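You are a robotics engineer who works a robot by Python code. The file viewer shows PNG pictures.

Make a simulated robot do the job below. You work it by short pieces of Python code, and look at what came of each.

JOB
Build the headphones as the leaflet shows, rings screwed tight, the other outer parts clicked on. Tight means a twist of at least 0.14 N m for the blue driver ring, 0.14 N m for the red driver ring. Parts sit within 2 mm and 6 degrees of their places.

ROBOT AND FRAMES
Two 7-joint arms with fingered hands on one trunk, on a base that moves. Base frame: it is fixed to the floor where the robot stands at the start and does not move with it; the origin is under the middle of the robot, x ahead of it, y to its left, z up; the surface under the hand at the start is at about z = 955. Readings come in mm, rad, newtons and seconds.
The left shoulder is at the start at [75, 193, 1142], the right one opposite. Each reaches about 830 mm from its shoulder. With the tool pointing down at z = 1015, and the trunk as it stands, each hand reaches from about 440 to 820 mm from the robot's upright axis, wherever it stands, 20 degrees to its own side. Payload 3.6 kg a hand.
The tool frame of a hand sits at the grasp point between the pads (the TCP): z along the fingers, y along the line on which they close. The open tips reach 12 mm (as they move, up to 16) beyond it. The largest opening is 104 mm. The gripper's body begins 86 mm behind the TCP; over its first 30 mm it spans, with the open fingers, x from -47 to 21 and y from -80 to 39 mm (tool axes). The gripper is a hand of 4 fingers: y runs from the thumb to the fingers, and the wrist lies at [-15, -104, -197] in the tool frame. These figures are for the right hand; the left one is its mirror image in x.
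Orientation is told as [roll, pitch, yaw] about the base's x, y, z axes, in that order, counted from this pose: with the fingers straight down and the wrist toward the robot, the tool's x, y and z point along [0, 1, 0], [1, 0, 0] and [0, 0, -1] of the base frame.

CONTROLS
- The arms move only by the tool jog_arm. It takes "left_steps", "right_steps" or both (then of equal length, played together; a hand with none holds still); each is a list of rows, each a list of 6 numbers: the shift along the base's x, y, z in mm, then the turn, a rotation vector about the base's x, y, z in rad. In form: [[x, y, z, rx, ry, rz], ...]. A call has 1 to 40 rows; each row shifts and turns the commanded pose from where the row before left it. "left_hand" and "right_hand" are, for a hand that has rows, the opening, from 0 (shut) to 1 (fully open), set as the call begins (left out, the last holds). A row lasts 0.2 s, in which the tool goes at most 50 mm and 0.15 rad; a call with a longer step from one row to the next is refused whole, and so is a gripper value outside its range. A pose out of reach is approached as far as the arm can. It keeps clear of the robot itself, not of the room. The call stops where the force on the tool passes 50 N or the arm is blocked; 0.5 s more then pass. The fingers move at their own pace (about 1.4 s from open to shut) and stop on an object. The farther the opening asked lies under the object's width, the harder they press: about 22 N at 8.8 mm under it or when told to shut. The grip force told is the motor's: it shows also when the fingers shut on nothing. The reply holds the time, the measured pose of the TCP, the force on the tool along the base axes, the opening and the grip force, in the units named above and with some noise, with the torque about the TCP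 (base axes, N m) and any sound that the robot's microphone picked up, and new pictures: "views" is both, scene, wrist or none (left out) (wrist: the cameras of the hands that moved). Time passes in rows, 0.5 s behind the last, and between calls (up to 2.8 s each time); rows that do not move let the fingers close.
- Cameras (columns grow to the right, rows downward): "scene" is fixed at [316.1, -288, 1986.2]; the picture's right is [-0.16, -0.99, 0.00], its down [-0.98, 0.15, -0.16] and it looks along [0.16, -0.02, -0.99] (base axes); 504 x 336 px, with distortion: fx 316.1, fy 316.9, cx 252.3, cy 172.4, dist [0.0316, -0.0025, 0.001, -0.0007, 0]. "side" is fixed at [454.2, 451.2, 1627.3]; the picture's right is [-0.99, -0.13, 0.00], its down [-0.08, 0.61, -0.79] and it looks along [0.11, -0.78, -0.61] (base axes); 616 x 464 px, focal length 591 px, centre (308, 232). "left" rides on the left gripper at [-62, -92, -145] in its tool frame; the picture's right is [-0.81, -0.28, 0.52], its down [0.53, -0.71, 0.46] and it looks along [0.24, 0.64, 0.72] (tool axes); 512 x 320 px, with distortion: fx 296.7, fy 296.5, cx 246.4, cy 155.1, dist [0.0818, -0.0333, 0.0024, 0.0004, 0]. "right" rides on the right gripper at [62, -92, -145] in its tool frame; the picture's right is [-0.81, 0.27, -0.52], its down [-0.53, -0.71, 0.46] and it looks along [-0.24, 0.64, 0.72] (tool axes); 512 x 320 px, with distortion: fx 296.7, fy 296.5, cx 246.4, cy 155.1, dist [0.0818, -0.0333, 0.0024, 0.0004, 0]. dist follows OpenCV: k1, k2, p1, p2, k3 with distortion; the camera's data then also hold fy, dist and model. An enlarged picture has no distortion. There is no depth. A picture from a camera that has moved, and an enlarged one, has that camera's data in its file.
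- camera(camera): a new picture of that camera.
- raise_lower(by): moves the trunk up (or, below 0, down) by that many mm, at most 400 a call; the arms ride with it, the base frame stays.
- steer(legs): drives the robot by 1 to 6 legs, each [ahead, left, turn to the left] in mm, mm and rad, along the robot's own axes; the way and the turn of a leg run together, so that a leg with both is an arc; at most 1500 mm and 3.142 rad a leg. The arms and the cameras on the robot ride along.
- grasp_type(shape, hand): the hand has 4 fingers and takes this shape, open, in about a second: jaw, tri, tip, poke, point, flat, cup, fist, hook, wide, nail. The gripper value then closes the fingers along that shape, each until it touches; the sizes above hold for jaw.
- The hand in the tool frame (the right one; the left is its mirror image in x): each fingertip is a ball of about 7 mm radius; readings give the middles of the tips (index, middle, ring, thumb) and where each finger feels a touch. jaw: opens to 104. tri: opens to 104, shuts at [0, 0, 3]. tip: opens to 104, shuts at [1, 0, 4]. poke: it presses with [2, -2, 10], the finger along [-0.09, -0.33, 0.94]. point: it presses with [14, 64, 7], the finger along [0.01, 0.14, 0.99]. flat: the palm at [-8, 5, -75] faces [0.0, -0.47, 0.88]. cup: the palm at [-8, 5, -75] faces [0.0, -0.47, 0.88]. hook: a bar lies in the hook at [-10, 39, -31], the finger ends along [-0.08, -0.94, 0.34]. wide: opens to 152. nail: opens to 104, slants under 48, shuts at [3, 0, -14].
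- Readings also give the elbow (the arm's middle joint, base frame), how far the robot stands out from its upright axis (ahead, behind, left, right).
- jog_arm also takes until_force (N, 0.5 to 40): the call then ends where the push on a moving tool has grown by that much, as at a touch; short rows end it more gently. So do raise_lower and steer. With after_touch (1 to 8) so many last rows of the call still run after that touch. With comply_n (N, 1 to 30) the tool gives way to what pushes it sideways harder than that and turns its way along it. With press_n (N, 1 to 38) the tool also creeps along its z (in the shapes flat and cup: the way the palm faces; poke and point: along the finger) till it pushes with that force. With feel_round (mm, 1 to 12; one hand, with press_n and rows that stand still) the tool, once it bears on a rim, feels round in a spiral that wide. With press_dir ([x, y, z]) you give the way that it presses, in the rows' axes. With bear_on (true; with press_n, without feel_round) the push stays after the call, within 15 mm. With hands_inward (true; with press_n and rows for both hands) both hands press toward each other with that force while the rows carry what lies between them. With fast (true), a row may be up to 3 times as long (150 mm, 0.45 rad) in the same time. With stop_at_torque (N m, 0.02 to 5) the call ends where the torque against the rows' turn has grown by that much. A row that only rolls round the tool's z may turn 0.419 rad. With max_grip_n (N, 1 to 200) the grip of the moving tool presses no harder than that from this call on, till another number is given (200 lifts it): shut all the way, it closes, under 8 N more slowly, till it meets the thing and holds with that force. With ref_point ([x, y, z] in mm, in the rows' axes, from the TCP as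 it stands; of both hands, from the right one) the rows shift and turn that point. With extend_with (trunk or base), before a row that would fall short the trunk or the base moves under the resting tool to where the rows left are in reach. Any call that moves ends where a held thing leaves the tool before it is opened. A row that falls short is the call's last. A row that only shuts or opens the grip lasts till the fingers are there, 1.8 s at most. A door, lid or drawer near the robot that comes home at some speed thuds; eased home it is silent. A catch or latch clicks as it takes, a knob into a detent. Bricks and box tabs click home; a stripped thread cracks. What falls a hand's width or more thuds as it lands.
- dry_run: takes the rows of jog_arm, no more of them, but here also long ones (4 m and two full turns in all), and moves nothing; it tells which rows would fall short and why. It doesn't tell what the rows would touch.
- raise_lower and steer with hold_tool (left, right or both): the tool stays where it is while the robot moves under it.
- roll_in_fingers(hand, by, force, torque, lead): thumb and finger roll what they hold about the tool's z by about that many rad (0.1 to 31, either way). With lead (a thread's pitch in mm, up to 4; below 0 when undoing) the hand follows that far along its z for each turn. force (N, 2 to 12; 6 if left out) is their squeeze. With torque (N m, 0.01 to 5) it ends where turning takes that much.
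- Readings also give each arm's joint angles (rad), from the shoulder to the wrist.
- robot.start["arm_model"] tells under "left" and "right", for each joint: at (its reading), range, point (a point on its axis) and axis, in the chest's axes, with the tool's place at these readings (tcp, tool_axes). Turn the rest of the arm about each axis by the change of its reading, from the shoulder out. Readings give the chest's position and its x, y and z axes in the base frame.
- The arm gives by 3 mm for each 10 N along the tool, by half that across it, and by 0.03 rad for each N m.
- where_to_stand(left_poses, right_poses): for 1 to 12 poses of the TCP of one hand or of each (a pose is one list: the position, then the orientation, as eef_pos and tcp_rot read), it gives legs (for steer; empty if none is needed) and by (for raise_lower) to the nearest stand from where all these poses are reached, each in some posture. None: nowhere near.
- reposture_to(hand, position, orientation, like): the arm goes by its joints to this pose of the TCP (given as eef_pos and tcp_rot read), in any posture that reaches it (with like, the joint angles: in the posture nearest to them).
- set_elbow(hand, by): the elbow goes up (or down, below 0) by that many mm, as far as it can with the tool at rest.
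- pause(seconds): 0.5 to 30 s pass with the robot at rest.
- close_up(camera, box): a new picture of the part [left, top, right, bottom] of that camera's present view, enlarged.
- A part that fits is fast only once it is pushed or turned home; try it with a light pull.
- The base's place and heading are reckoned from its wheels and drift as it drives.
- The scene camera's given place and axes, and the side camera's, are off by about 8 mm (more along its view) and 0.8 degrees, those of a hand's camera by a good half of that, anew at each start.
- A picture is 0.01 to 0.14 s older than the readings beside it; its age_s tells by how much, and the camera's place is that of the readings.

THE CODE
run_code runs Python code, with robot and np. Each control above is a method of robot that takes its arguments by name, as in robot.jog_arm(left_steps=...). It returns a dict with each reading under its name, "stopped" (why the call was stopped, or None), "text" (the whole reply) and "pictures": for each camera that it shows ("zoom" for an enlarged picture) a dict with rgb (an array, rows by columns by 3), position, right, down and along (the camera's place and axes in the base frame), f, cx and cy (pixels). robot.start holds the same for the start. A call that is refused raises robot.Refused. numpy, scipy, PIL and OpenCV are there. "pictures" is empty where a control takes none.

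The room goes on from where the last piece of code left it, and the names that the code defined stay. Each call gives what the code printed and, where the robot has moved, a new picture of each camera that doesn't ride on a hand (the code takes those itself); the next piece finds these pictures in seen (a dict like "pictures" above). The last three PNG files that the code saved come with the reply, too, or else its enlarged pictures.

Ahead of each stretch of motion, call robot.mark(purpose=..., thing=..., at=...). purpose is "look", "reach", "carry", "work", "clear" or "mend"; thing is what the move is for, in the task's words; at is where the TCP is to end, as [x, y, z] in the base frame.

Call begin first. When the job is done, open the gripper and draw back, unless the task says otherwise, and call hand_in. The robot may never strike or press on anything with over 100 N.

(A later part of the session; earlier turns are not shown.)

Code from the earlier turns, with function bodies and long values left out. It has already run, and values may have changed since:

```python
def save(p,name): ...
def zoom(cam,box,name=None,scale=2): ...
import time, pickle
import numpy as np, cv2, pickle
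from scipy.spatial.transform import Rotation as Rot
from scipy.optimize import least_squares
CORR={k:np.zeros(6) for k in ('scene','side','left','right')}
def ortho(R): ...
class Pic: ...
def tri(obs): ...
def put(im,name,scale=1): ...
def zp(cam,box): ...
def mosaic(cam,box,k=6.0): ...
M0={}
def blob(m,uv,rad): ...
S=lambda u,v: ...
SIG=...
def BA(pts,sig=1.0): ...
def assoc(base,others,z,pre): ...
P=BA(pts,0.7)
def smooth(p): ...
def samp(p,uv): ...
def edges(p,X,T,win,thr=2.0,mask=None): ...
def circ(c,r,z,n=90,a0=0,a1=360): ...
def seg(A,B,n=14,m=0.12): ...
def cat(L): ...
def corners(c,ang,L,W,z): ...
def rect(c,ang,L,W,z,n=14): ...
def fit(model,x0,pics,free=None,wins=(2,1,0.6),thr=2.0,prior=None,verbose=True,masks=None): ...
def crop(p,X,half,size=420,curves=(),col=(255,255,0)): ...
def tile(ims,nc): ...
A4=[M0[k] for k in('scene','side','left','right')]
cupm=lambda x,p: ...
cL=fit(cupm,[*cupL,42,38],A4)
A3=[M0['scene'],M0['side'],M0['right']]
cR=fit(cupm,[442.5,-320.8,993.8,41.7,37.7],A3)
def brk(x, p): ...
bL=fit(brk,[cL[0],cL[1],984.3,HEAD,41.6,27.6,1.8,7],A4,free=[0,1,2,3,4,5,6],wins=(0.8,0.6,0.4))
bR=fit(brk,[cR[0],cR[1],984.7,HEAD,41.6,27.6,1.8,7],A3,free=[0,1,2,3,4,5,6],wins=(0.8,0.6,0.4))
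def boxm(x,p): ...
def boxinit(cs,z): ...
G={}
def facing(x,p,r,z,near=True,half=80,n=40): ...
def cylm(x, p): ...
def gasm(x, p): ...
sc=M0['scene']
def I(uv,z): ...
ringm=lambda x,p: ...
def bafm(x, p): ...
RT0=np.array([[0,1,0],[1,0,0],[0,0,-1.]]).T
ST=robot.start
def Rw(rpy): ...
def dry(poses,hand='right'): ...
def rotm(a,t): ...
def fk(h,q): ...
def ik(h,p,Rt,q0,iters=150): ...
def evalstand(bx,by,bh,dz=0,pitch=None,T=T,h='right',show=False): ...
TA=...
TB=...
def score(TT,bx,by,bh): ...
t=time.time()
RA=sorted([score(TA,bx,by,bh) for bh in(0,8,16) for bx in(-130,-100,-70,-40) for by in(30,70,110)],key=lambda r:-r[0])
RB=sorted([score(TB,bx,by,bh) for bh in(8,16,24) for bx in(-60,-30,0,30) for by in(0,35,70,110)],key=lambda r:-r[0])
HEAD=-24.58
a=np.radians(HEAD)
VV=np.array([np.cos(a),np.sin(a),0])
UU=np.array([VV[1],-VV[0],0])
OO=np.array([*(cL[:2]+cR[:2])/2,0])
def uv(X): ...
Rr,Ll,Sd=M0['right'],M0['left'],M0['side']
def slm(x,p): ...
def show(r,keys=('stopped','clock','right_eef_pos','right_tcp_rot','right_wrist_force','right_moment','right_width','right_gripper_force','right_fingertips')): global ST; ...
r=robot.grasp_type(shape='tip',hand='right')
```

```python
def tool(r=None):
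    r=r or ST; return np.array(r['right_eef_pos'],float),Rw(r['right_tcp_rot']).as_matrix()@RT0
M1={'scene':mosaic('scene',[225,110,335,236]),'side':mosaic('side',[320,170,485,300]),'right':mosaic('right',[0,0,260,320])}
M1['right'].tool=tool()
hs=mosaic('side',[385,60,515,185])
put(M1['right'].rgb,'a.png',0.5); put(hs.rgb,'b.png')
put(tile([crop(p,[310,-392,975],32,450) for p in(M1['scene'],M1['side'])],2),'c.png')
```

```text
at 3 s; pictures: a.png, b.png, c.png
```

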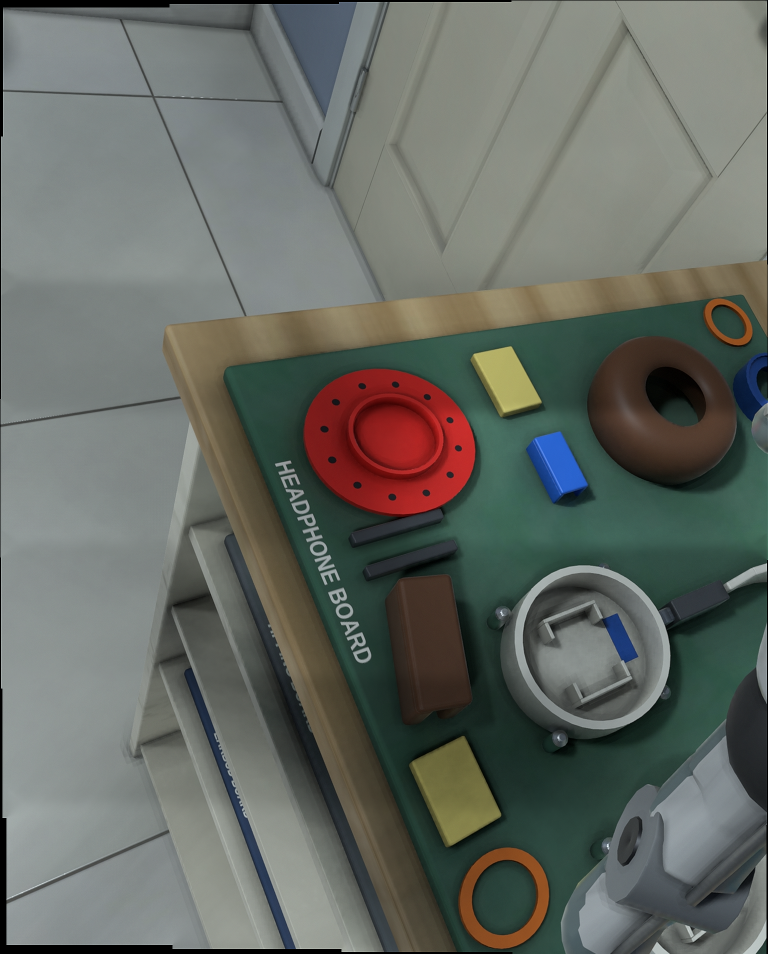

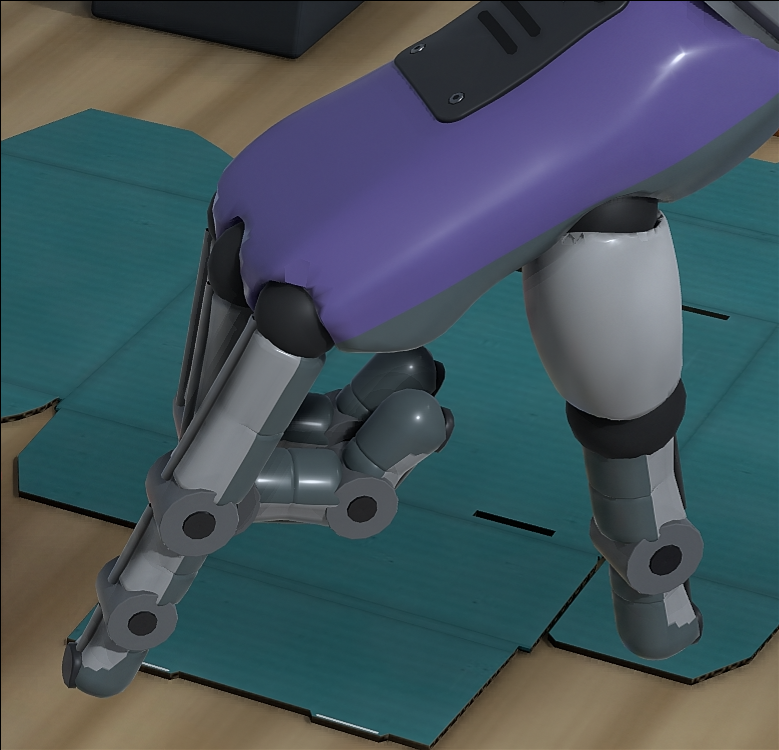

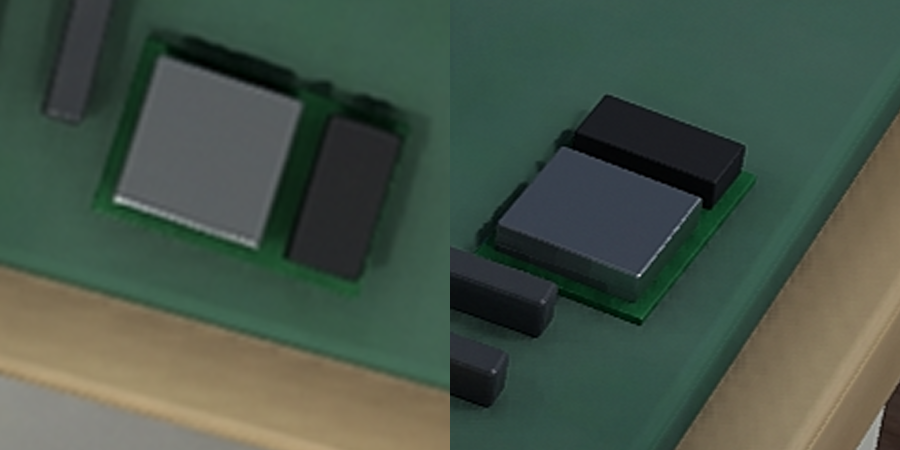

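```python
sc1,sd1=M1['scene'],M1['side']
def cropinv(p,X,half,size,q):
    pos,R=p.pose(); uv_=p.proj(X); h=half*p.f/((np.array(X)-pos)@R[2]); s=size/(2*h); return (np.array(q,float)-size/2)/s+uv_
X0=[310,-392,975]
K=[tri([(sc1,cropinv(sc1,X0,32,450,a)),(sd1,cropinv(sd1,X0,32,450,(b[0]-450,b[1])))]) for a,b in(((94,207),(641,320)),((357,292),(756,176)),((161,54),(496,226)),((303,100),(564,146)),((259,246),(702,199)),((114,200),(639,275)),((402,133),(608,95)),((362,279),(745,144)))]
print(np.round(K,1))
def pcbm(x,p): # cx,cy,zbottom,ang(towards black), then: can centre offset, can size, can height, plug offset, plug L, plug W, plug height, L, W
    a=np.radians(x[3]); e=np.array([np.cos(a),np.sin(a)]); c=np.array(x[:2])
    return cat([rect(c+e*x[4],x[3],x[5],x[5],x[2]+x[6],10),rect(c+e*x[7],x[3],x[8],x[9],x[2]+x[10],10),rect(c,x[3],x[11],x[12],x[2]+1.0,12)])
c=(K[0]+K[1])/2; ang=np.degrees(np.arctan2(*(K[1]-K[0])[1::-1])); c=c[:2]+13*np.array([-np.sin(np.radians(ang)),np.cos(np.radians(ang))]); print(c,ang)
G['pcb']=fit(pcbm,[*c,971,ang,-6.5,21.5,6.5,13.5,11,22,6.5,40,26],[sc1,sd1],wins=(1.2,0.8,0.5),prior=[.01,.01,3,.01]+[.3]*9)
rectm=lambda x,p:rect(x,x[3],x[4],x[5],x[2],10)
G['rectB']=fit(rectm,[*(np.mean([P[k] for k in('bFL','bFR','bNR','bNL')],0)),HEAD-90,25.6,9.3],A4,wins=(1,.5))
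G['rectR']=fit(rectm,[*(np.mean([P[k] for k in('rFL','rFR','rNR','rNL')],0)),HEAD-90,25.6,9.3],A3,wins=(1,.5))
G['slL']=fit(boxm,[*(OO-59.5*UU+73.3*VV)[:2],988.5,HEAD,39.5,12,971],A4,wins=(1,.6,.4),prior=[.01,.01,.01,3,.3,.01,.01])
G['slR']=fit(boxm,[*(OO+59.5*UU+73.3*VV)[:2],988.5,HEAD,39.5,12,971],[sc1,sd1,Rr],wins=(1,.6,.4),prior=[.01,.01,.01,3,.3,.01,.01])
print(uv(G['slL']),uv(G['slR']))
def bandm(x,p):
    X,T=boxm(x,p); k=np.r_[0:14,28:42]; return X[k],T[k]
G['band']=fit(bandm,[*(OO+164.2*VV)[:2],992,HEAD-90,60,5,971],A4,free=[0,2,3,5,6],wins=(1,.6,.4)); print(uv(G['band']))
G['bbaf']=fit(bafm,G['bbaf'],[sc1,sd1,Rr],wins=(1,.6))
put(tile([crop(p,G[k][:3],32,330,[m(G[k],p)[0]]) for k,m,ps in(('pcb',pcbm,(sc1,sd1)),('slL',boxm,(Sd,Ll)),('slR',boxm,(sd1,Rr)),('band',bandm,(Ll,Sd))) for p in ps],4),'a.png')
```

```text
[[ 315.4 -374.3  971.4]
 [ 297.4 -409.2  971.7]
 [ 335.3 -387.   976.3]
 [ 325.3 -405.7  977.2]
 [ 306.3 -396.1  976.9]
 [ 316.1 -376.8  977.4]
 [ 318.5 -418.8  977.1]
 [ 299.4 -409.7  976.9]]
[ 317.91424159 -397.72070448] -117.26065593412252
fit [317.47, -397.29, 970.88, -117.66, -6.94, 21.71, 6.39, 13.85, 10.79, 22.08, 6.08, 39.69, 26.51] n 198 inl 182 med 0.05
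fit [515.49, -223.43, 973.9, -114.68, 25.89, 9.92] n 144 inl 144 med 0.06
fit [465.79, -331.76, 974.29, -114.68, 25.88, 9.94] n 110 inl 109 med 0.06
fit [558.8, -243.18, 988.49, -24.57, 38.0, 12.39, 970.88] n 158 inl 147 med 0.07
fit [508.92, -351.5, 989.29, -24.58, 38.18, 11.85, 970.51] n 119 inl 111 med 0.05
[-59.65  73.58 988.49] [ 59.6   73.28 989.29]
fit [616.28, -335.12, 993.27, -114.57, 60.0, 4.51, 970.44] n 69 inl 68 med 0.06
[5.0000e-02 1.6410e+02 9.9327e+02]
fit [390.2, -433.34, 978.34, 41.65, 975.23, 23.02, 20.95, 984.64] n 512 inl 504 med 0.05
at 3 s; pictures: a.png
```

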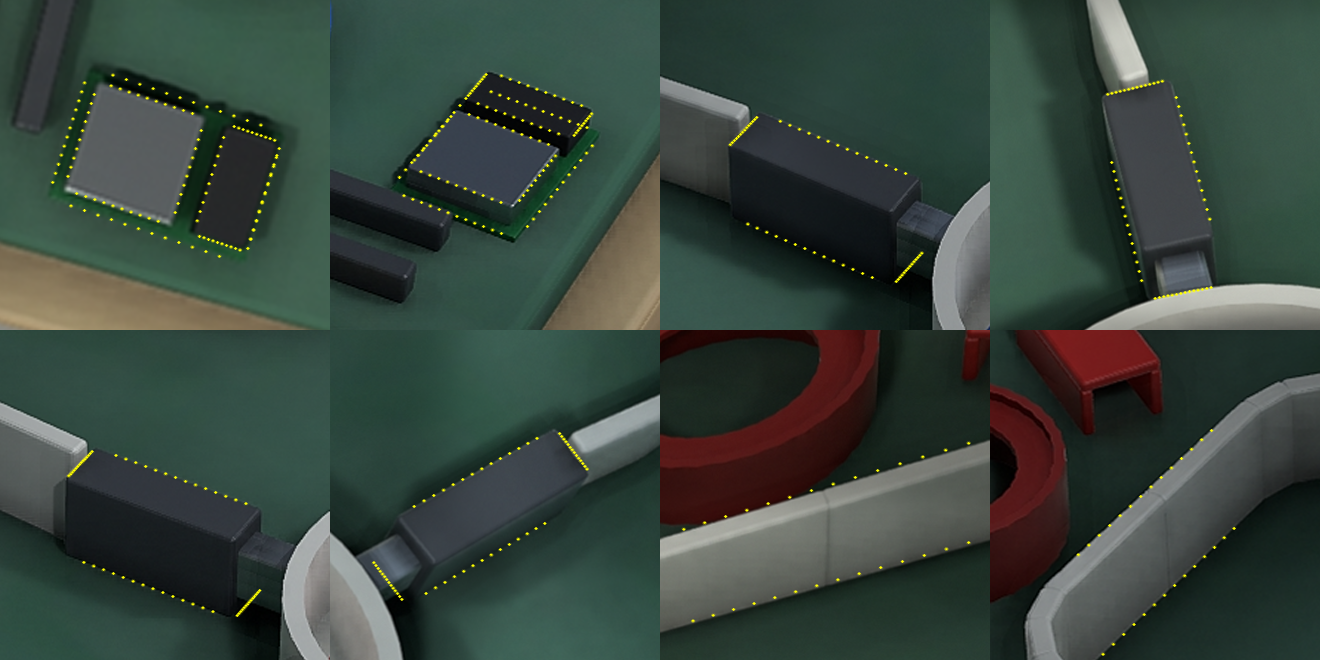

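```python
G['cL'],G['cR'],G['bL'],G['bR']=cL,cR,bL,bR
def gtop(x,p): return cat([circ(x,x[3],x[2],50),circ(x,x[5],x[2],40)])
def baft(x,p): return cat([circ(x,x[3],x[2],70),circ(x,x[5],x[7],50),circ(x,x[6],x[7],50)])
MOD=dict(cL=cupm,cR=cupm,bL=brk,bR=brk,rectB=rectm,rectR=rectm,slL=boxm,slR=boxm,band=bandm,bat=boxm,pcb=pcbm,foam1=boxm,foam2=boxm,pad=boxm,bcov=boxm,rcov=boxm,g1=gtop,g2=gtop,d1=cylm,d2=cylm,m1=cylm,m2=cylm,bring=ringm,rring=ringm,rbaf=baft,bbaf=baft)
LM=set(MOD)
def register(p,names=None,wins=(5,3,1.5,0.8,0.5),prior=(.03,.03,.03,10,10,10),verbose=True):
    names=sorted(LM) if names is None else names
    X,T=cat([MOD[k](G[k],p) for k in names]); pos,R=p.pose(); H,W=p.rgb.shape[:2]
    q=p.proj(X); k=((X-pos)@R[2]>50)&(q[:,0]>0)&(q[:,0]<W)&(q[:,1]>0)&(q[:,1]<H); X,T=X[k],T[k]; o0=p.own.copy()
    for win in wins:
        e,n,ok,pm=edges(p,X,T,win,2.5)
        f=lambda o:np.r_[(((p.proj(X,CORR[p.name]+o)-e)*n).sum(1)/pm)[ok],(o-o0)*np.array(prior)]
        r=least_squares(f,p.own,loss='cauchy',f_scale=max(0.12,win*0.2),x_scale=[1,1,1,.003,.003,.003]); p.own=r.x
    f=r.fun[:-6]
    if verbose: print('reg own',p.own[:3].round(2),np.degrees(p.own[3:]).round(3),'pts',len(X),'n',len(f),'inl',(abs(f)<0.25).sum(),'med',np.median(abs(f)).round(3))
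    return X
X=register(M1['right']); register(M0['right'],wins=(1,.5)); register(M0['left'],wins=(1,.5))
def overlay(p,X,scale):
    im=cv2.resize(p.rgb,None,fx=scale,fy=scale,interpolation=cv2.INTER_AREA)
    for q in (p.proj(X)+.5)*scale-.5: cv2.circle(im,(int(q[0]*16),int(q[1]*16)),12,(255,255,0),-1,cv2.LINE_AA,4)
    return im
put(overlay(M1['right'],X,0.5)[280:,200:],'a.png')
lib4=r'''
def Ryaw(yaw): return Rw([0,0,np.radians(yaw)])
def mkrows(p0,R0,way,R1,v=45,w=0.13,rad=35,rot=(0.0,1.0),slow_end=True,acc=14):
    """rows along the polyline p0,way with rounded corners; the turn runs over the share rot of the path"""
    W=[np.array(p0,float)]+[np.array(q,float) for q in way]; Q=[W[0]]
    for i in range(1,len(W)-1):
        a,b=W[i-1]-W[i],W[i+1]-W[i]; la,lb=np.linalg.norm(a),np.linalg.norm(b)
        if la<1e-6 or lb<1e-6: continue
        A=W[i]+a/la*min(rad,la*0.5); B=W[i]+b/lb*min(rad,lb*0.5)
        Q+=[(1-t)**2*A+2*t*(1-t)*W[i]+t*t*B for t in np.linspace(0,1,12)]
    Q=np.array(Q+[W[-1]]); s=np.r_[0,np.cumsum(np.linalg.norm(np.diff(Q,axis=0),axis=1))]+np.arange(len(Q))*1e-9; L=s[-1]
    rv=(R1*R0.inv()).as_rotvec(); ang=np.linalg.norm(rv)
    u=np.linspace(0,1,400); fr=np.clip((u-rot[0])/(rot[1]-rot[0]),0,1); fr=0.5*fr+0.5*fr*fr*(3-2*fr)
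    cost=np.r_[0,np.cumsum(np.maximum(np.diff(u)*L/v,np.diff(fr)*ang/w))]+u*1e-9; C=cost[-1]
    for n in range(1,200):
        k=np.arange(n)+0.5; prof=np.minimum(1,np.minimum(k+0.5,n-k+0.1)*acc/v)
        if prof.sum()>=C: break
    uu=np.interp(np.r_[0,np.cumsum(prof)]/prof.sum()*C,cost,u)
    Pn=np.stack([np.interp(uu*L,s,Q[:,j]) for j in range(3)],1); F=np.interp(uu,u,fr)
    return np.c_[np.diff(Pn,axis=0),np.diff(F)[:,None]*rv]
def brief(r):
    global ST
    ST=r
    print('t',r['clock'],'stop:',r['stopped'],'| pos',np.round(r['right_eef_pos'],1).tolist(),'rot',np.degrees(r['right_tcp_rot']).round(2).tolist(),'F',np.round(r['right_wrist_force'],1).tolist(),'M',np.round(r['right_moment'],2).tolist(),'w',r['right_width'],'grip',r['right_gripper_force'],'tips',np.array(r['right_fingertips'])[[0,3]].tolist())
    known=('clock','left_','right_eef','right_tcp','right_wrist_force:','right_moment','right_width','right_gripper','right_shape','right_fingertips','right_joint','right_elbow','trunk','robot x','stands','chest')
    for l in r['text'].split('\n'):
        if not l.startswith(known): print('   >',l)
    return r
def jog(rows,**kw):
    return brief(robot.jog_arm(right_steps=np.round(np.array(rows,float),4).tolist(),**kw))
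def plan(way,yaw=None,R1=None,**pk):
    R0=Rw(ST['right_tcp_rot']); R1=R1 if R1 is not None else (R0 if yaw is None else Ryaw(yaw))
    return mkrows(ST['right_eef_pos'],R0,way,R1,**pk)
def check(rows):
    t=robot.dry_run(right_steps=np.round(np.array(rows,float),4).tolist())['text'].split('\n')[0]; print(len(rows),'rows:',t); return t.startswith('every')
def still(n): return np.zeros((n,6))
'''
open('lib4.py','w').write(lib4); exec(lib4)
rows=plan([[362,-318,1030]],-41.3); print(rows.round(2)); check(rows)
```

```text
reg own [1.88 0.27 0.97] [-0.195  0.41  -0.008] pts 1279 n 726 inl 718 med 0.048
reg own [ 0.38 -0.17  0.08] [ 0.022  0.043 -0.024] pts 1853 n 1399 inl 1362 med 0.038
reg own [-1.5   0.52  0.76] [-0.016 -0.201  0.119] pts 1213 n 863 inl 843 med 0.06
[[-4.900e-01 -6.250e+00 -1.093e+01 -0.000e+00  0.000e+00 -3.000e-02]
 [-9.300e-01 -1.175e+01 -2.056e+01 -0.000e+00  0.000e+00 -7.000e-02]
 [-1.110e+00 -1.399e+01 -2.447e+01 -0.000e+00  0.000e+00 -1.100e-01]
 [-1.020e+00 -1.291e+01 -2.258e+01 -0.000e+00  0.000e+00 -1.200e-01]
 [-9.500e-01 -1.205e+01 -2.108e+01 -0.000e+00  0.000e+00 -1.200e-01]
 [-9.400e-01 -1.187e+01 -2.077e+01 -0.000e+00  0.000e+00 -1.200e-01]
 [-9.700e-01 -1.227e+01 -2.147e+01 -0.000e+00  0.000e+00 -1.200e-01]
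 [-1.070e+00 -1.350e+01 -2.361e+01 -0.000e+00  0.000e+00 -1.200e-01]
 [-1.040e+00 -1.311e+01 -2.294e+01 -0.000e+00  0.000e+00 -9.000e-02]
 [-7.800e-01 -9.860e+00 -1.725e+01 -0.000e+00  0.000e+00 -5.000e-02]
 [-3.000e-01 -3.750e+00 -6.560e+00 -0.000e+00  0.000e+00 -2.000e-02]]
11 rows: every row is in reach
at 3 s; pictures: scene, side, a.png
```

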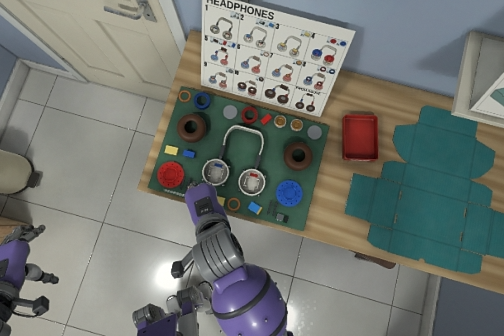

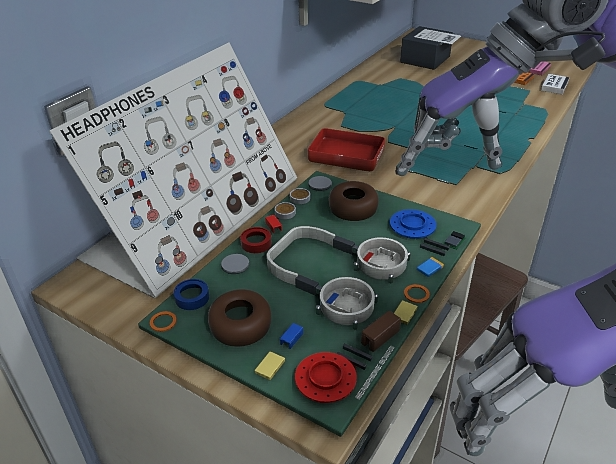

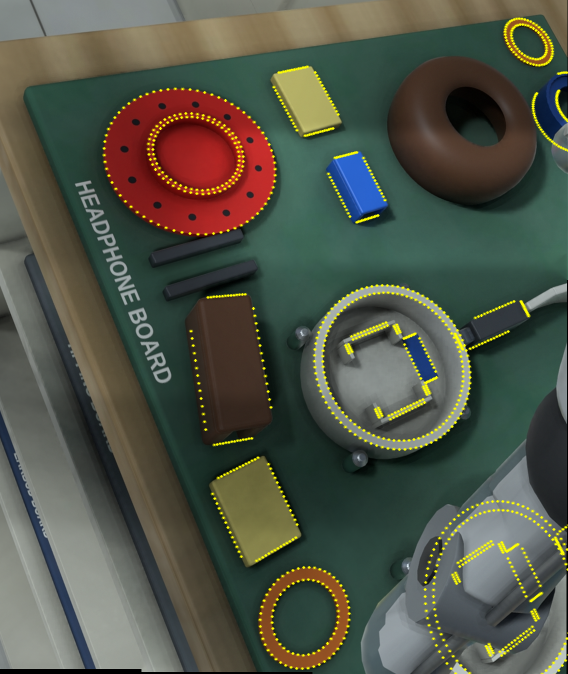

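```python
robot.mark(purpose='reach',thing='battery',at=[362,-318,1025])
jog(plan([[362,-318,1025]],-41.3),right_hand=0.42)
print(ST['right_joint angles'],ST['right_elbow'],ST['chest position'],ST['right_fingertips'])
HP=[M1['right']]
def handpic(box=(60,40,400,320),k=3.0):
    p=mosaic('right',box,k); p.tool=tool(); return p
h=handpic((0,0,400,320)); X=register(h); HP.append(h)
put(overlay(h,X,0.8),'a.png')
def look(cam,X,half,k=6.0):
    p0=Pic(cam,robot.camera(camera=cam)['pictures'][cam]) if cam in('right','left') else Pic(cam,robot.start['pictures'][cam])
    pos,R=p0.pose(); c=p0.proj(X); hh=half*p0.f/((np.array(X)-pos)@R[2])
    return mosaic(cam,[c[0]-hh,c[1]-hh,c[0]+hh,c[1]+hh],k)
s1=look('side',[362,-318,1030],80); put(s1.rgb,'b.png')
```

```text
t 5.7 stop: None | pos [362.3, -318.6, 1023.6] rot [0.06, 0.4, -41.02] F [-0.4, -1.0, -0.1] M [0.03, -0.01, -0.01] w 43.7 grip 0.0 tips [[-0.2, 29.5, 3.9], [0.2, -30.4, 3.8]]
   > right joints allow a turn about the tool's z of: [2.618, -2.443]
[1.087, 2.271, -0.75, 2.171, 1.363, -0.965, 1.356] [3.9, -321.1, 1308.4] [-38.2, 123.8, 1151.3] [[-0.2, 29.5, 3.9], [-9.3, -2.5, -47.4], [-24.8, -7.3, -55.2], [0.2, -30.4, 3.8]]
reg own [-0.68 -0.94 -2.04] [-0.033  0.265  0.023] pts 1257 n 769 inl 751 med 0.038
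at 6 s; pictures: scene, side, a.png, b.png
```

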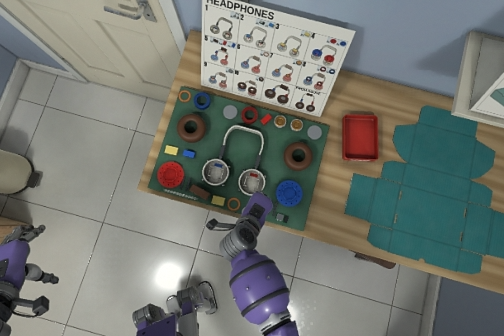

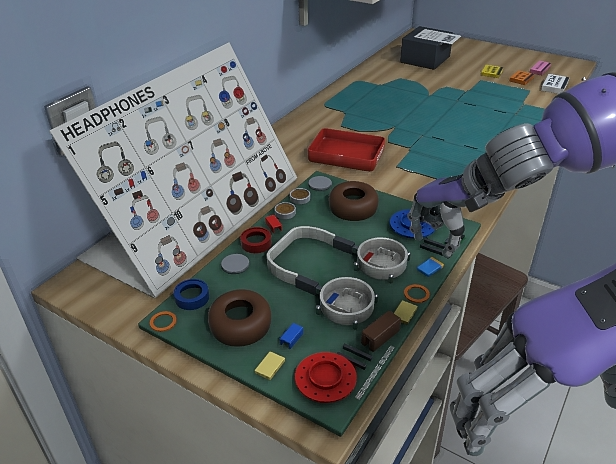

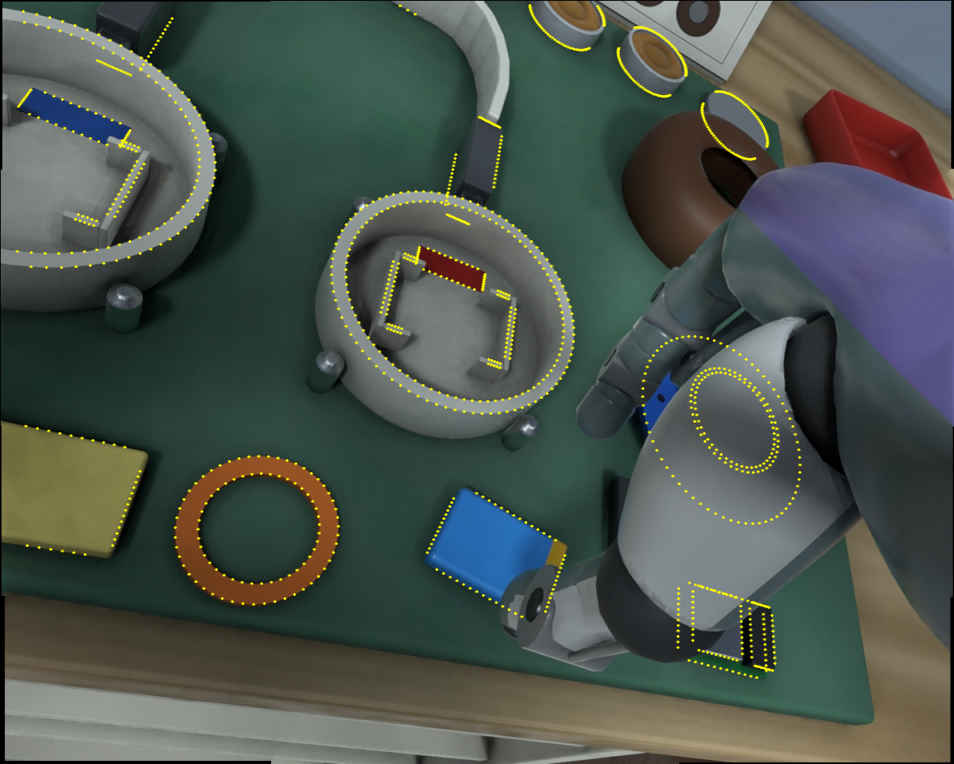

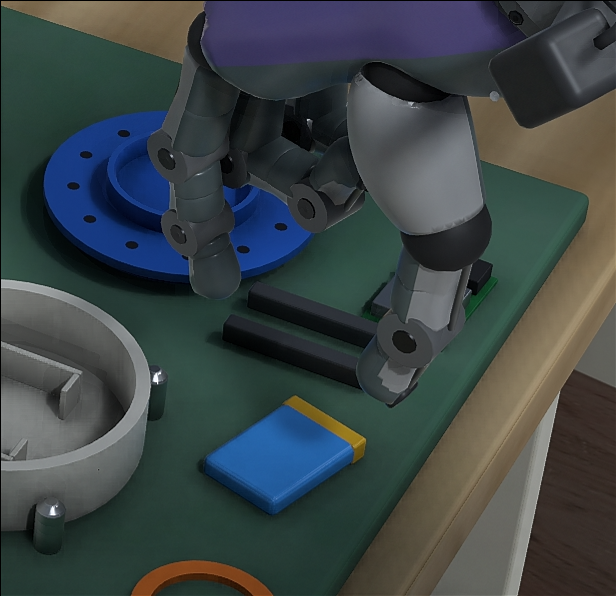

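```python
p,R=tool(); tips=np.array(ST['right_fingertips']); ti=p+R@tips[0]; tt=p+R@tips[3]
h6=look('right',(ti+tt)/2,50); h6.own=h.own.copy()
s6=look('side',(ti+tt)/2+[0,0,10],50)
def ball(pp,C,r):
    d=C-pp.pose()[0]; d/=np.linalg.norm(d); a=np.cross(d,[0,0,1.]); a/=np.linalg.norm(a); b=np.cross(d,a); t=np.linspace(0,2*np.pi,30)[:,None]
    return C+r*(a*np.cos(t)+b*np.sin(t))
put(tile([crop(q,C+[0,0,8],26,560,[ball(q,C,7),C]) for C in(ti,tt) for q in(h6,s6)],2),'a.png')
```

```text
at 6 s; pictures: a.png
```

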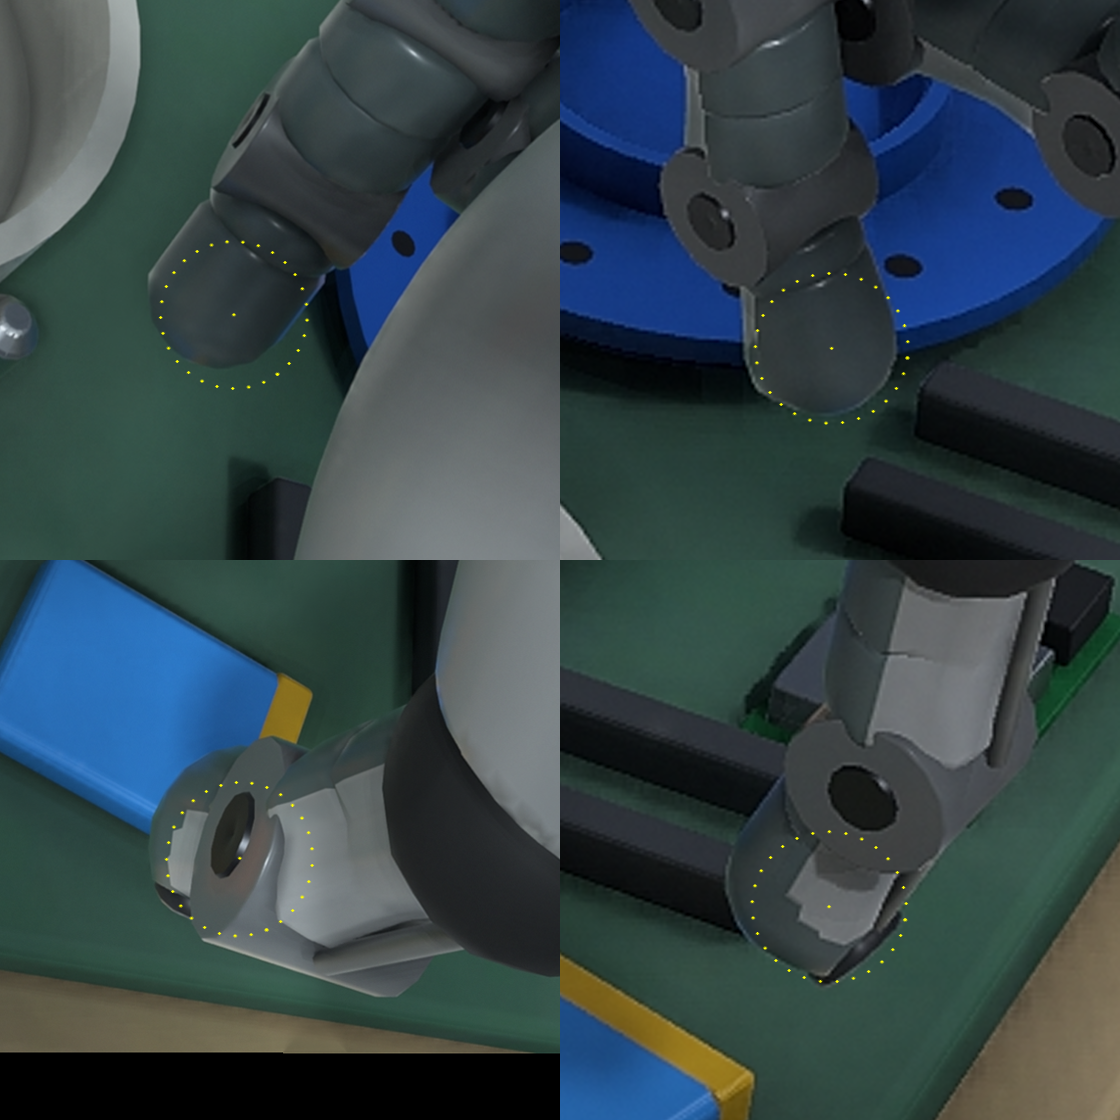

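```python
def t2(C,a,b,half=26,size=560,dz=8): 
    X=C+[0,0,dz]; return tri([(h6,cropinv(h6,X,half,size,a)),(s6,cropinv(s6,X,half,size,b))])
Xi=t2(ti,(224,298),(260,342)); Xt=t2(tt,(226,268),(246,337))
print('index off',(Xi-ti).round(2),'thumb off',(Xt-tt).round(2), 'tool axes',((Xi-ti)@R).round(2),((Xt-tt)@R).round(2))
off=(Xi-ti+Xt-tt)/2
for n,X in(('index joint',t2(ti,(250,122),(150,222))),('thumb joint',t2(tt,(233,274),(302,238))),('thumb nail',t2(tt,(175,340),(275,418)))):
    print(n,((X-off-p)@R).round(1))
```

```text
index off [1.18 1.88 1.9 ] thumb off [2.66 2.13 2.71] tool axes [ 2.2  -0.36 -1.9 ] [ 3.36  0.59 -2.72]
index joint [  8.3  36.3 -10.1]
thumb joint [  8.6 -39.4 -18.1]
thumb nail [  0.6 -34.9  10.5]
at 6 s; pictures: none, as the robot has not moved
```

```python
lib5=r'''
CEN=np.array([470,-270,985.])
def toW(X,S=None):
    S=SW if S is None else S
    return CEN+S[:3]+(1+S[6])*Rot.from_rotvec(S[3:6]).apply(np.array(X,float)[...,:3]-CEN)
def toB(X):
    return CEN+Rot.from_rotvec(SW[3:6]).inv().apply((np.array(X,float)[...,:3]-CEN-SW[:3])/(1+SW[6]))
def campred(p,S,C):
    pos,R=p.pose(C); return toW(pos,S),R@Rot.from_rotvec(S[3:6]).as_matrix().T
def handeye(verbose=True):
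    global SW,CH
    def res(x):
        S,C=x[:7],x[7:]; out=[]
        for p in HP:
            pos,R=p.pose(); pos2,R2=campred(p,S,C)
            Q=pos+R[2]*200   # compare at a point in view
            out+=[(pos2+R2[2]*200-Q)/0.4,Rot.from_matrix(R2.T@R).as_rotvec()/0.002]
        for XB,XW,sg in TIE: out.append((toW(XB,S)-XW)/sg)
        out+=[C/np.array(SIG['right']),[(S[3]-TILT[0])/0.001,(S[4]-TILT[1])/0.001,(S[6]+0.005)/0.004]]
        return np.concatenate(out)
    r=least_squares(res,np.r_[SW,CH],x_scale='jac'); SW,CH=r.x[:7],r.x[7:]
    if verbose:
        print('S',SW[:3].round(2),np.degrees(SW[3:6]).round(3),round(SW[6],4),'C',CH[:3].round(2),np.degrees(CH[3:]).round(3))
        f=r.fun[:6*len(HP)].reshape(-1,6)*([.4]*3+[np.degrees(.002)]*3); print(f[-8:].round(2)); print('ties',r.fun[6*len(HP):6*len(HP)+3*len(TIE)].round(1))
def seed(p):
    """start a hand picture at the pose that the calibration predicts"""
    pos,R=campred(p,SW,CH); p.own=np.r_[p.R0@(pos-p.pos0),Rot.from_matrix(R@p.R0.T).as_rotvec()]-CORR[p.name]; return p
def toolW(p):
    """tool pose in the model frame, from a registered hand picture"""
    pos,R=p.pose(); pos1,R1=p.pose(CH); tp,tR=p.tool; D=R.T@R1
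    return pos+(1+SW[6])*D@(tp-pos1),D@tR
'''
open('lib5.py','w').write(lib5); exec(lib5)
# slope of the model plane: dz/du=+0.0013, dz/dv=-0.0009
g=0.0013*UU-0.0009*VV; TILT=(g[1],-g[0])
SW=np.zeros(7); CH=CORR['right'].copy(); TIE=[(ti,Xi,0.8),(tt,Xt,0.8)]
handeye()
print('battery in robot frame',toB(G['bat']),'board z',toB([362,-318,970.6]))
```

```text
S [1.33 1.82 2.39] [-0.016  0.086  0.133] -0.0067 C [ 1.34  3.79 -6.76] [-0.071 -0.174  0.173]
[[-0.05  0.25 -0.05 -0.05  0.05 -0.08]
 [-0.09 -0.2   0.04  0.02 -0.06  0.05]]
ties [ 1.2  0.3  0.5 -0.4 -0.5 -0.4]
battery in robot frame [ 359.8708648  -320.3407025   973.82433053] board z [ 359.85171734 -319.89048449  967.91803419]
at 6 s; pictures: none, as the robot has not moved
```

```python
B=toB(G['bat']); yaw=G['bat'][3]+90-np.degrees(SW[5])
robot.mark(purpose='reach',thing='battery',at=[B[0],B[1],979.5])
jog(plan([[B[0],B[1],1005],[B[0],B[1],986]],yaw,v=20,rot=(0,0.6),acc=10),right_hand=0.32)
p,R=tool()
jog([[B[0]-p[0],B[1]-p[1],-3,0,0,0],[0,0,-2,0,0,0],[0,0,-1.5,0,0,0],[0,0,-1.5,0,0,0],[0,0,-1.5,0,0,0],[0,0,-1,0,0,0],[0,0,0.8,0,0,0]],until_force=2.5,after_touch=1)
def snap(X,half=45,reg=True,box=(0,0,400,320),k=3.0):
    """wide hand picture (registered), sharp hand picture and sharp side picture round X (model frame)"""
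    h=seed(handpic(box,k))
    if reg: register(h,wins=(2.5,1.2,0.6,0.4)); HP.append(h)
    p0=Pic('right',robot.camera(camera='right')['pictures']['right']); pos,R=h.pose()
    c=np.r_[p0.R0@(pos-p0.pos0),Rot.from_matrix(R@p0.R0.T).as_rotvec()]; p0.own=c-CORR['right']
    c0=p0.proj(X); hh=half*p0.f/((np.array(X)-pos)@R[2])
    h6=mosaic('right',[c0[0]-hh,c0[1]-hh,c0[0]+hh,c0[1]+hh],min(6,max(3,200/hh)))
    h6.own=np.r_[h6.R0@(pos-h6.pos0),Rot.from_matrix(R@h6.R0.T).as_rotvec()]-CORR['right']; h6.tool=h.tool
    return h,h6,look('side',X,half)
h,h6,s6=snap(G['bat'][:3],40); handeye()
put(tile([crop(q,G['bat'][:3]+[0,0,5],40,560,[boxm(G['bat'],q)[0]]) for q in(h6,s6)],2),'a.png')
```

```text
t 6.9 stop: None | pos [360.1, -320.6, 986.7] rot [-0.11, -0.34, -41.54] F [-0.4, 0.3, 0.1] M [0.04, 0.0, 0.01] w 33.4 grip 0.0 tips [[0.1, 24.0, 4.4], [0.4, -23.7, 2.9]]
   > right joints allow a turn about the tool's z of: [2.618, -0.524]
t 9.1 stop: None | pos [359.9, -319.8, 980.1] rot [-0.11, -0.34, -41.54] F [1.0, 0.8, 0.5] M [-0.02, 0.02, -0.03] w 33.8 grip 0.1 tips [[0.1, 24.0, 4.4], [0.4, -23.7, 2.9]]
   > right joints allow a turn about the tool's z of: [2.618, -0.524]
   > a touch in row 6; it went on from row 7
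reg own [0.67 0.51 0.04] [-0.068  0.234  0.08 ] pts 1085 n 633 inl 622 med 0.037
S [1.32 2.14 2.23] [-0.037  0.091  0.271] -0.0029 C [ 1.47  4.05 -4.98] [ 0.007 -0.244  0.088]
[[ 0.06  0.14 -0.04 -0.09  0.06 -0.07]
 [-0.49 -1.16 -0.72 -0.01 -0.04  0.06]
 [ 0.43  1.13  0.75  0.05 -0.06  0.01]]
ties [ 1.   0.1  0.5 -1.  -0.6 -0.5]
at 9 s; pictures: scene, side, a.png
```

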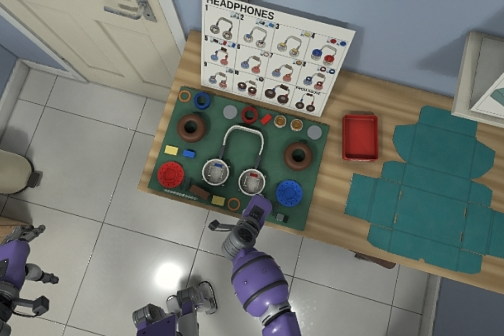

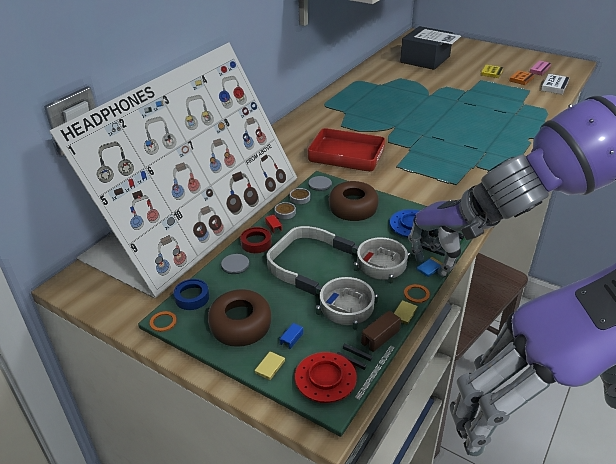

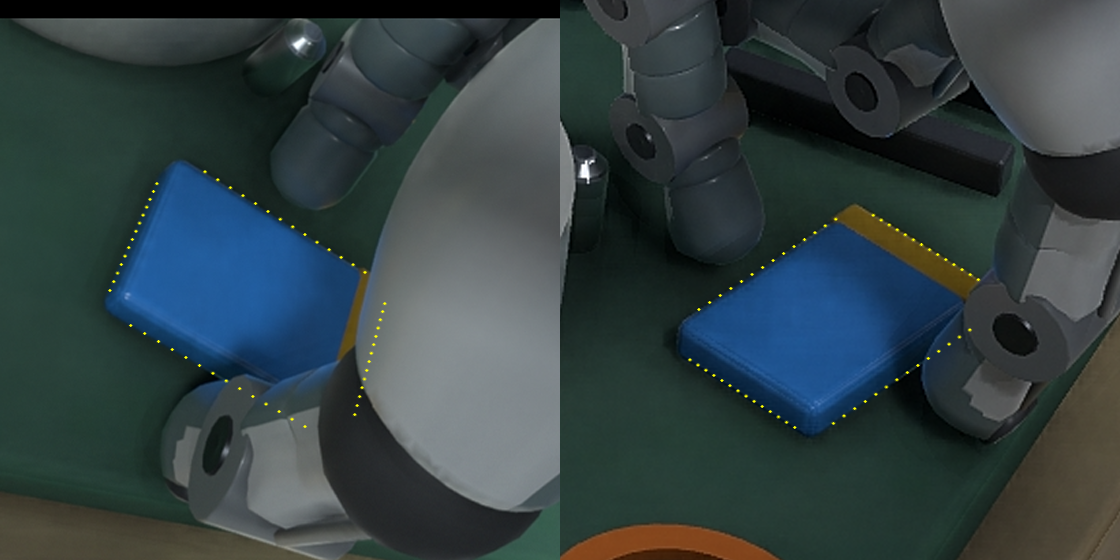

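```python
for q in HP:
    tp,tR=q.tool; print(((q.pos0-tp)@tR).round(2),(q.R0@tR)[2].round(4),'toolW-toW(tool)',(toolW(q)[0]-toW(tp)).round(2),np.degrees(Rot.from_matrix(toolW(q)[1]@tR.T).as_rotvec()).round(2))
for i in range(3):
    r=robot.camera(camera='right'); pp=r['pictures']['right']; print(pp['position'],pp['along'],[k for k in r.keys()])
```

```text
[  61.89  -90.63 -143.38] [-0.2448  0.6454  0.7236] toolW-toW(tool) [-0.04 -0.17 -0.01] [0.05 0.03 0.34]
[  61.87  -90.64 -144.21] [-0.2448  0.6467  0.7224] toolW-toW(tool) [0.5  1.19 0.74] [-0.03  0.13  0.22]
[  64.15  -91.22 -145.68] [-0.2443  0.6457  0.7235] toolW-toW(tool) [-0.43 -1.12 -0.73] [-0.09  0.15  0.26]
[ 333.7 -210.5 1125.1] [ 0.3235 -0.615  -0.7191] ['stopped', 'text', 'taken', 'pictures']
[ 333.7 -210.5 1125.1] [ 0.3235 -0.615  -0.7191] ['stopped', 'text', 'taken', 'pictures']
[ 333.7 -210.5 1125.1] [ 0.3235 -0.615  -0.7191] ['stopped', 'text', 'taken', 'pictures']
at 9 s; pictures: none, as the robot has not moved
```

```python
MP=np.array([61.9,-90.6,-144.0]); MR=ortho(np.mean([q.R0@q.tool[1] for q in HP],0))
def setpose(p,pos,R): p.own=np.r_[p.R0@(pos-p.pos0),Rot.from_matrix(R@p.R0.T).as_rotvec()]-CORR[p.name]
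def rebase(p,keep=True):
    pos,R=p.pose(); tp,tR=p.tool; p.pos0=tp+tR@MP; p.R0=MR@tR.T
    if keep: setpose(p,pos,R)
    return p
for q in HP: rebase(q)
handeye()
def handpic(box=(0,0,400,320),k=3.0):
    p=mosaic('right',box,k); p.tool=tool(); return rebase(p,False)
def snap(X,half=45,reg=True,box=(0,0,400,320),k=3.0,names=None,side=True):
    h=seed(handpic(box,k))
    if reg:
        register(h,names,wins=(2.0,1.0,0.6,0.4)); d=toolW(h)[0]-toW(h.tool[0]); print('tool seen - read',d.round(2))
        if np.linalg.norm(d)<1.5: HP.append(h)
    p0=Pic('right',robot.start['pictures'].get('right') or robot.camera(camera='right')['pictures']['right']); pos,R=h.pose(); setpose(p0,pos,R)
    c0=p0.proj(X); hh=half*p0.f/((np.array(X)-pos)@R[2])
    h6=mosaic('right',[c0[0]-hh,c0[1]-hh,c0[0]+hh,c0[1]+hh],min(6,max(3,280/hh))); h6.tool=h.tool; rebase(h6,False); setpose(h6,pos,R)
    return h,h6,(look('side',X,half) if side else None)
print(toB(G['bat']),toB([362,-318,970.6]),ST['right_eef_pos'])
```

```text
S [0.98 1.72 2.45] [-0.031  0.091  0.169] -0.009 C [ 1.17  3.48 -7.16] [-0.045 -0.204  0.161]
[[-0.01  0.22  0.11 -0.07  0.02 -0.07]
 [-0.04 -0.08 -0.3   0.04 -0.    0.05]
 [-0.07 -0.07  0.18  0.03 -0.06 -0.  ]]
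ties [ 1.   0.3  0.5 -0.5 -0.7 -0.4]
[ 359.93516211 -320.28676734  973.71138711] [ 359.91677091 -319.83391437  967.79143282] [359.9, -319.8, 980.1]
at 9 s; pictures: none, as the robot has not moved
```

```python
robot.mark(purpose='reach',thing='battery',at=list(ST['right_eef_pos']))
jog(still(1),right_hand=0.0,max_grip_n=8)
h,h6,s6=snap(G['bat'][:3],40,names=sorted(LM-{'bat'}))
put(tile([crop(q,G['bat'][:3]+[0,0,5],40,560,[boxm(G['bat'],q)[0]]) for q in(h6,s6)],2),'a.png')
```

```text
t 10.2 stop: None | pos [360.5, -320.0, 980.0] rot [-0.11, -0.46, -41.54] F [-0.4, -0.4, 3.0] M [-0.03, -0.01, -0.04] w 22.0 grip 5.2 tips [[-0.6, 15.9, 2.9], [0.1, -17.7, 3.4]]
   > right_mean force: [0.1, -0.04, 0.47]
   > right_touch: [[-0.1, 13.1, 6.1], -, -, [0.2, -12.8, 7.0]]
   > right joints allow a turn about the tool's z of: [2.618, -0.524]
reg own [ 0.08 -1.1  -2.77] [-0.025  0.278  0.088] pts 1015 n 633 inl 613 med 0.037
tool seen - read [-0.33  0.1   0.56]
at 10 s; pictures: scene, side, a.png
```

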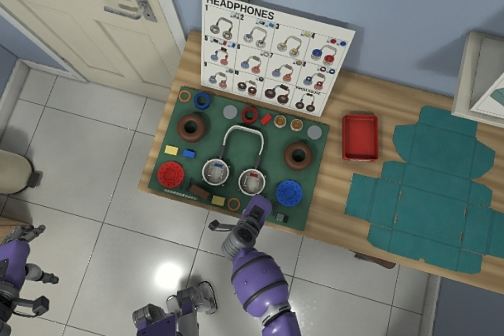

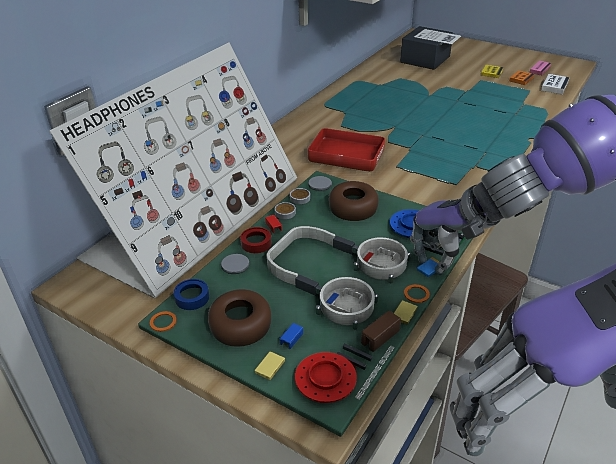

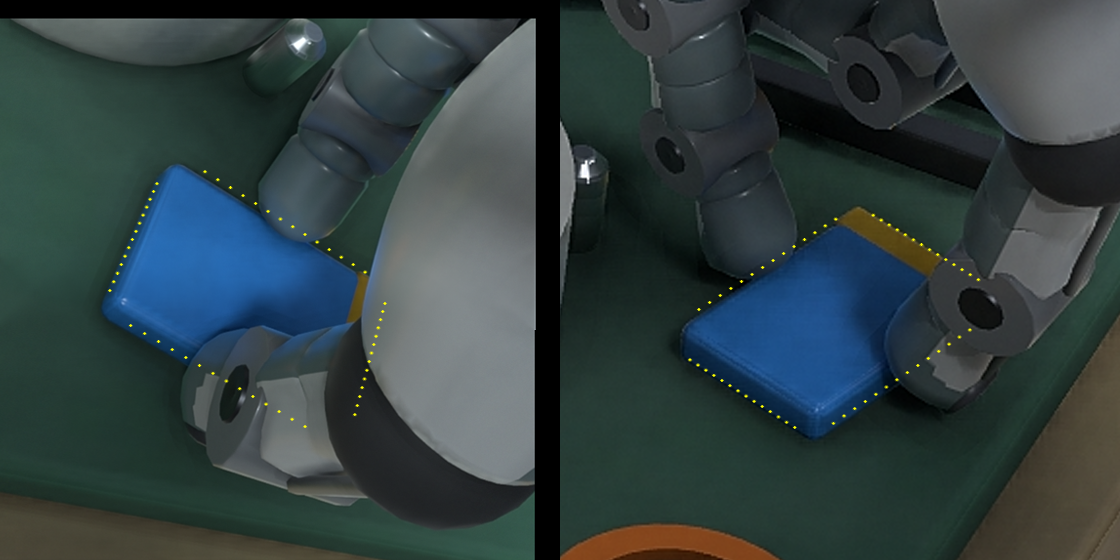

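```python
robot.mark(purpose='mend',thing='battery',at=[360,-320,978.3])
jog([[0,0,0,0,0,0],[-0.3,0,-1.0,0,0,0],[0,0,-0.5,0,0,0],[0,0,0,0,0,0],[0,0,0,0,0,0]],right_hand=0.27,press_n=2.5)
jog(still(3),right_hand=0.0,max_grip_n=8,press_n=2.5)
h,h6,s6=snap(G['bat'][:3],40,names=sorted(LM-{'bat'}))
put(tile([crop(q,G['bat'][:3]+[0,0,5],40,560,[boxm(G['bat'],q)[0]]) for q in(h6,s6)],2),'a.png')
```

```text
t 12.0 stop: None | pos [359.5, -319.3, 979.8] rot [-0.11, -0.46, -41.54] F [-1.0, -0.3, 4.0] M [0.04, 0.02, -0.05] w 25.7 grip 0.0 tips [[0.1, 20.1, 4.3], [0.4, -19.9, 3.0]]
   > right_mean force: [-0.56, 0.03, 4.21]
   > right_touch: [[2.5, 20.5, 11.3], -, -, [3.6, -23.6, 11.8]]
   > right joints allow a turn about the tool's z of: [2.618, -0.524]
t 13.1 stop: None | pos [359.7, -319.1, 980.1] rot [-0.11, -0.46, -41.54] F [-0.2, -0.3, 1.3] M [0.0, -0.03, 0.0] w 22.0 grip 8.2 tips [[-0.2, 17.1, 4.3], [0.3, -18.1, 2.7]]
   > right_mean force: [0.07, 0.04, 2.86]
   > right_touch: [[-0.2, 13.5, 5.8], -, -, [-0.6, -13.0, 5.5]]
   > right joints allow a turn about the tool's z of: [2.618, -0.524]
reg own [-0.47 -1.28 -1.22] [-0.007  0.279  0.085] pts 1014 n 614 inl 599 med 0.036
tool seen - read [ 0.47 -0.41 -0.78]
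at 13 s; pictures: scene, side, a.png
```

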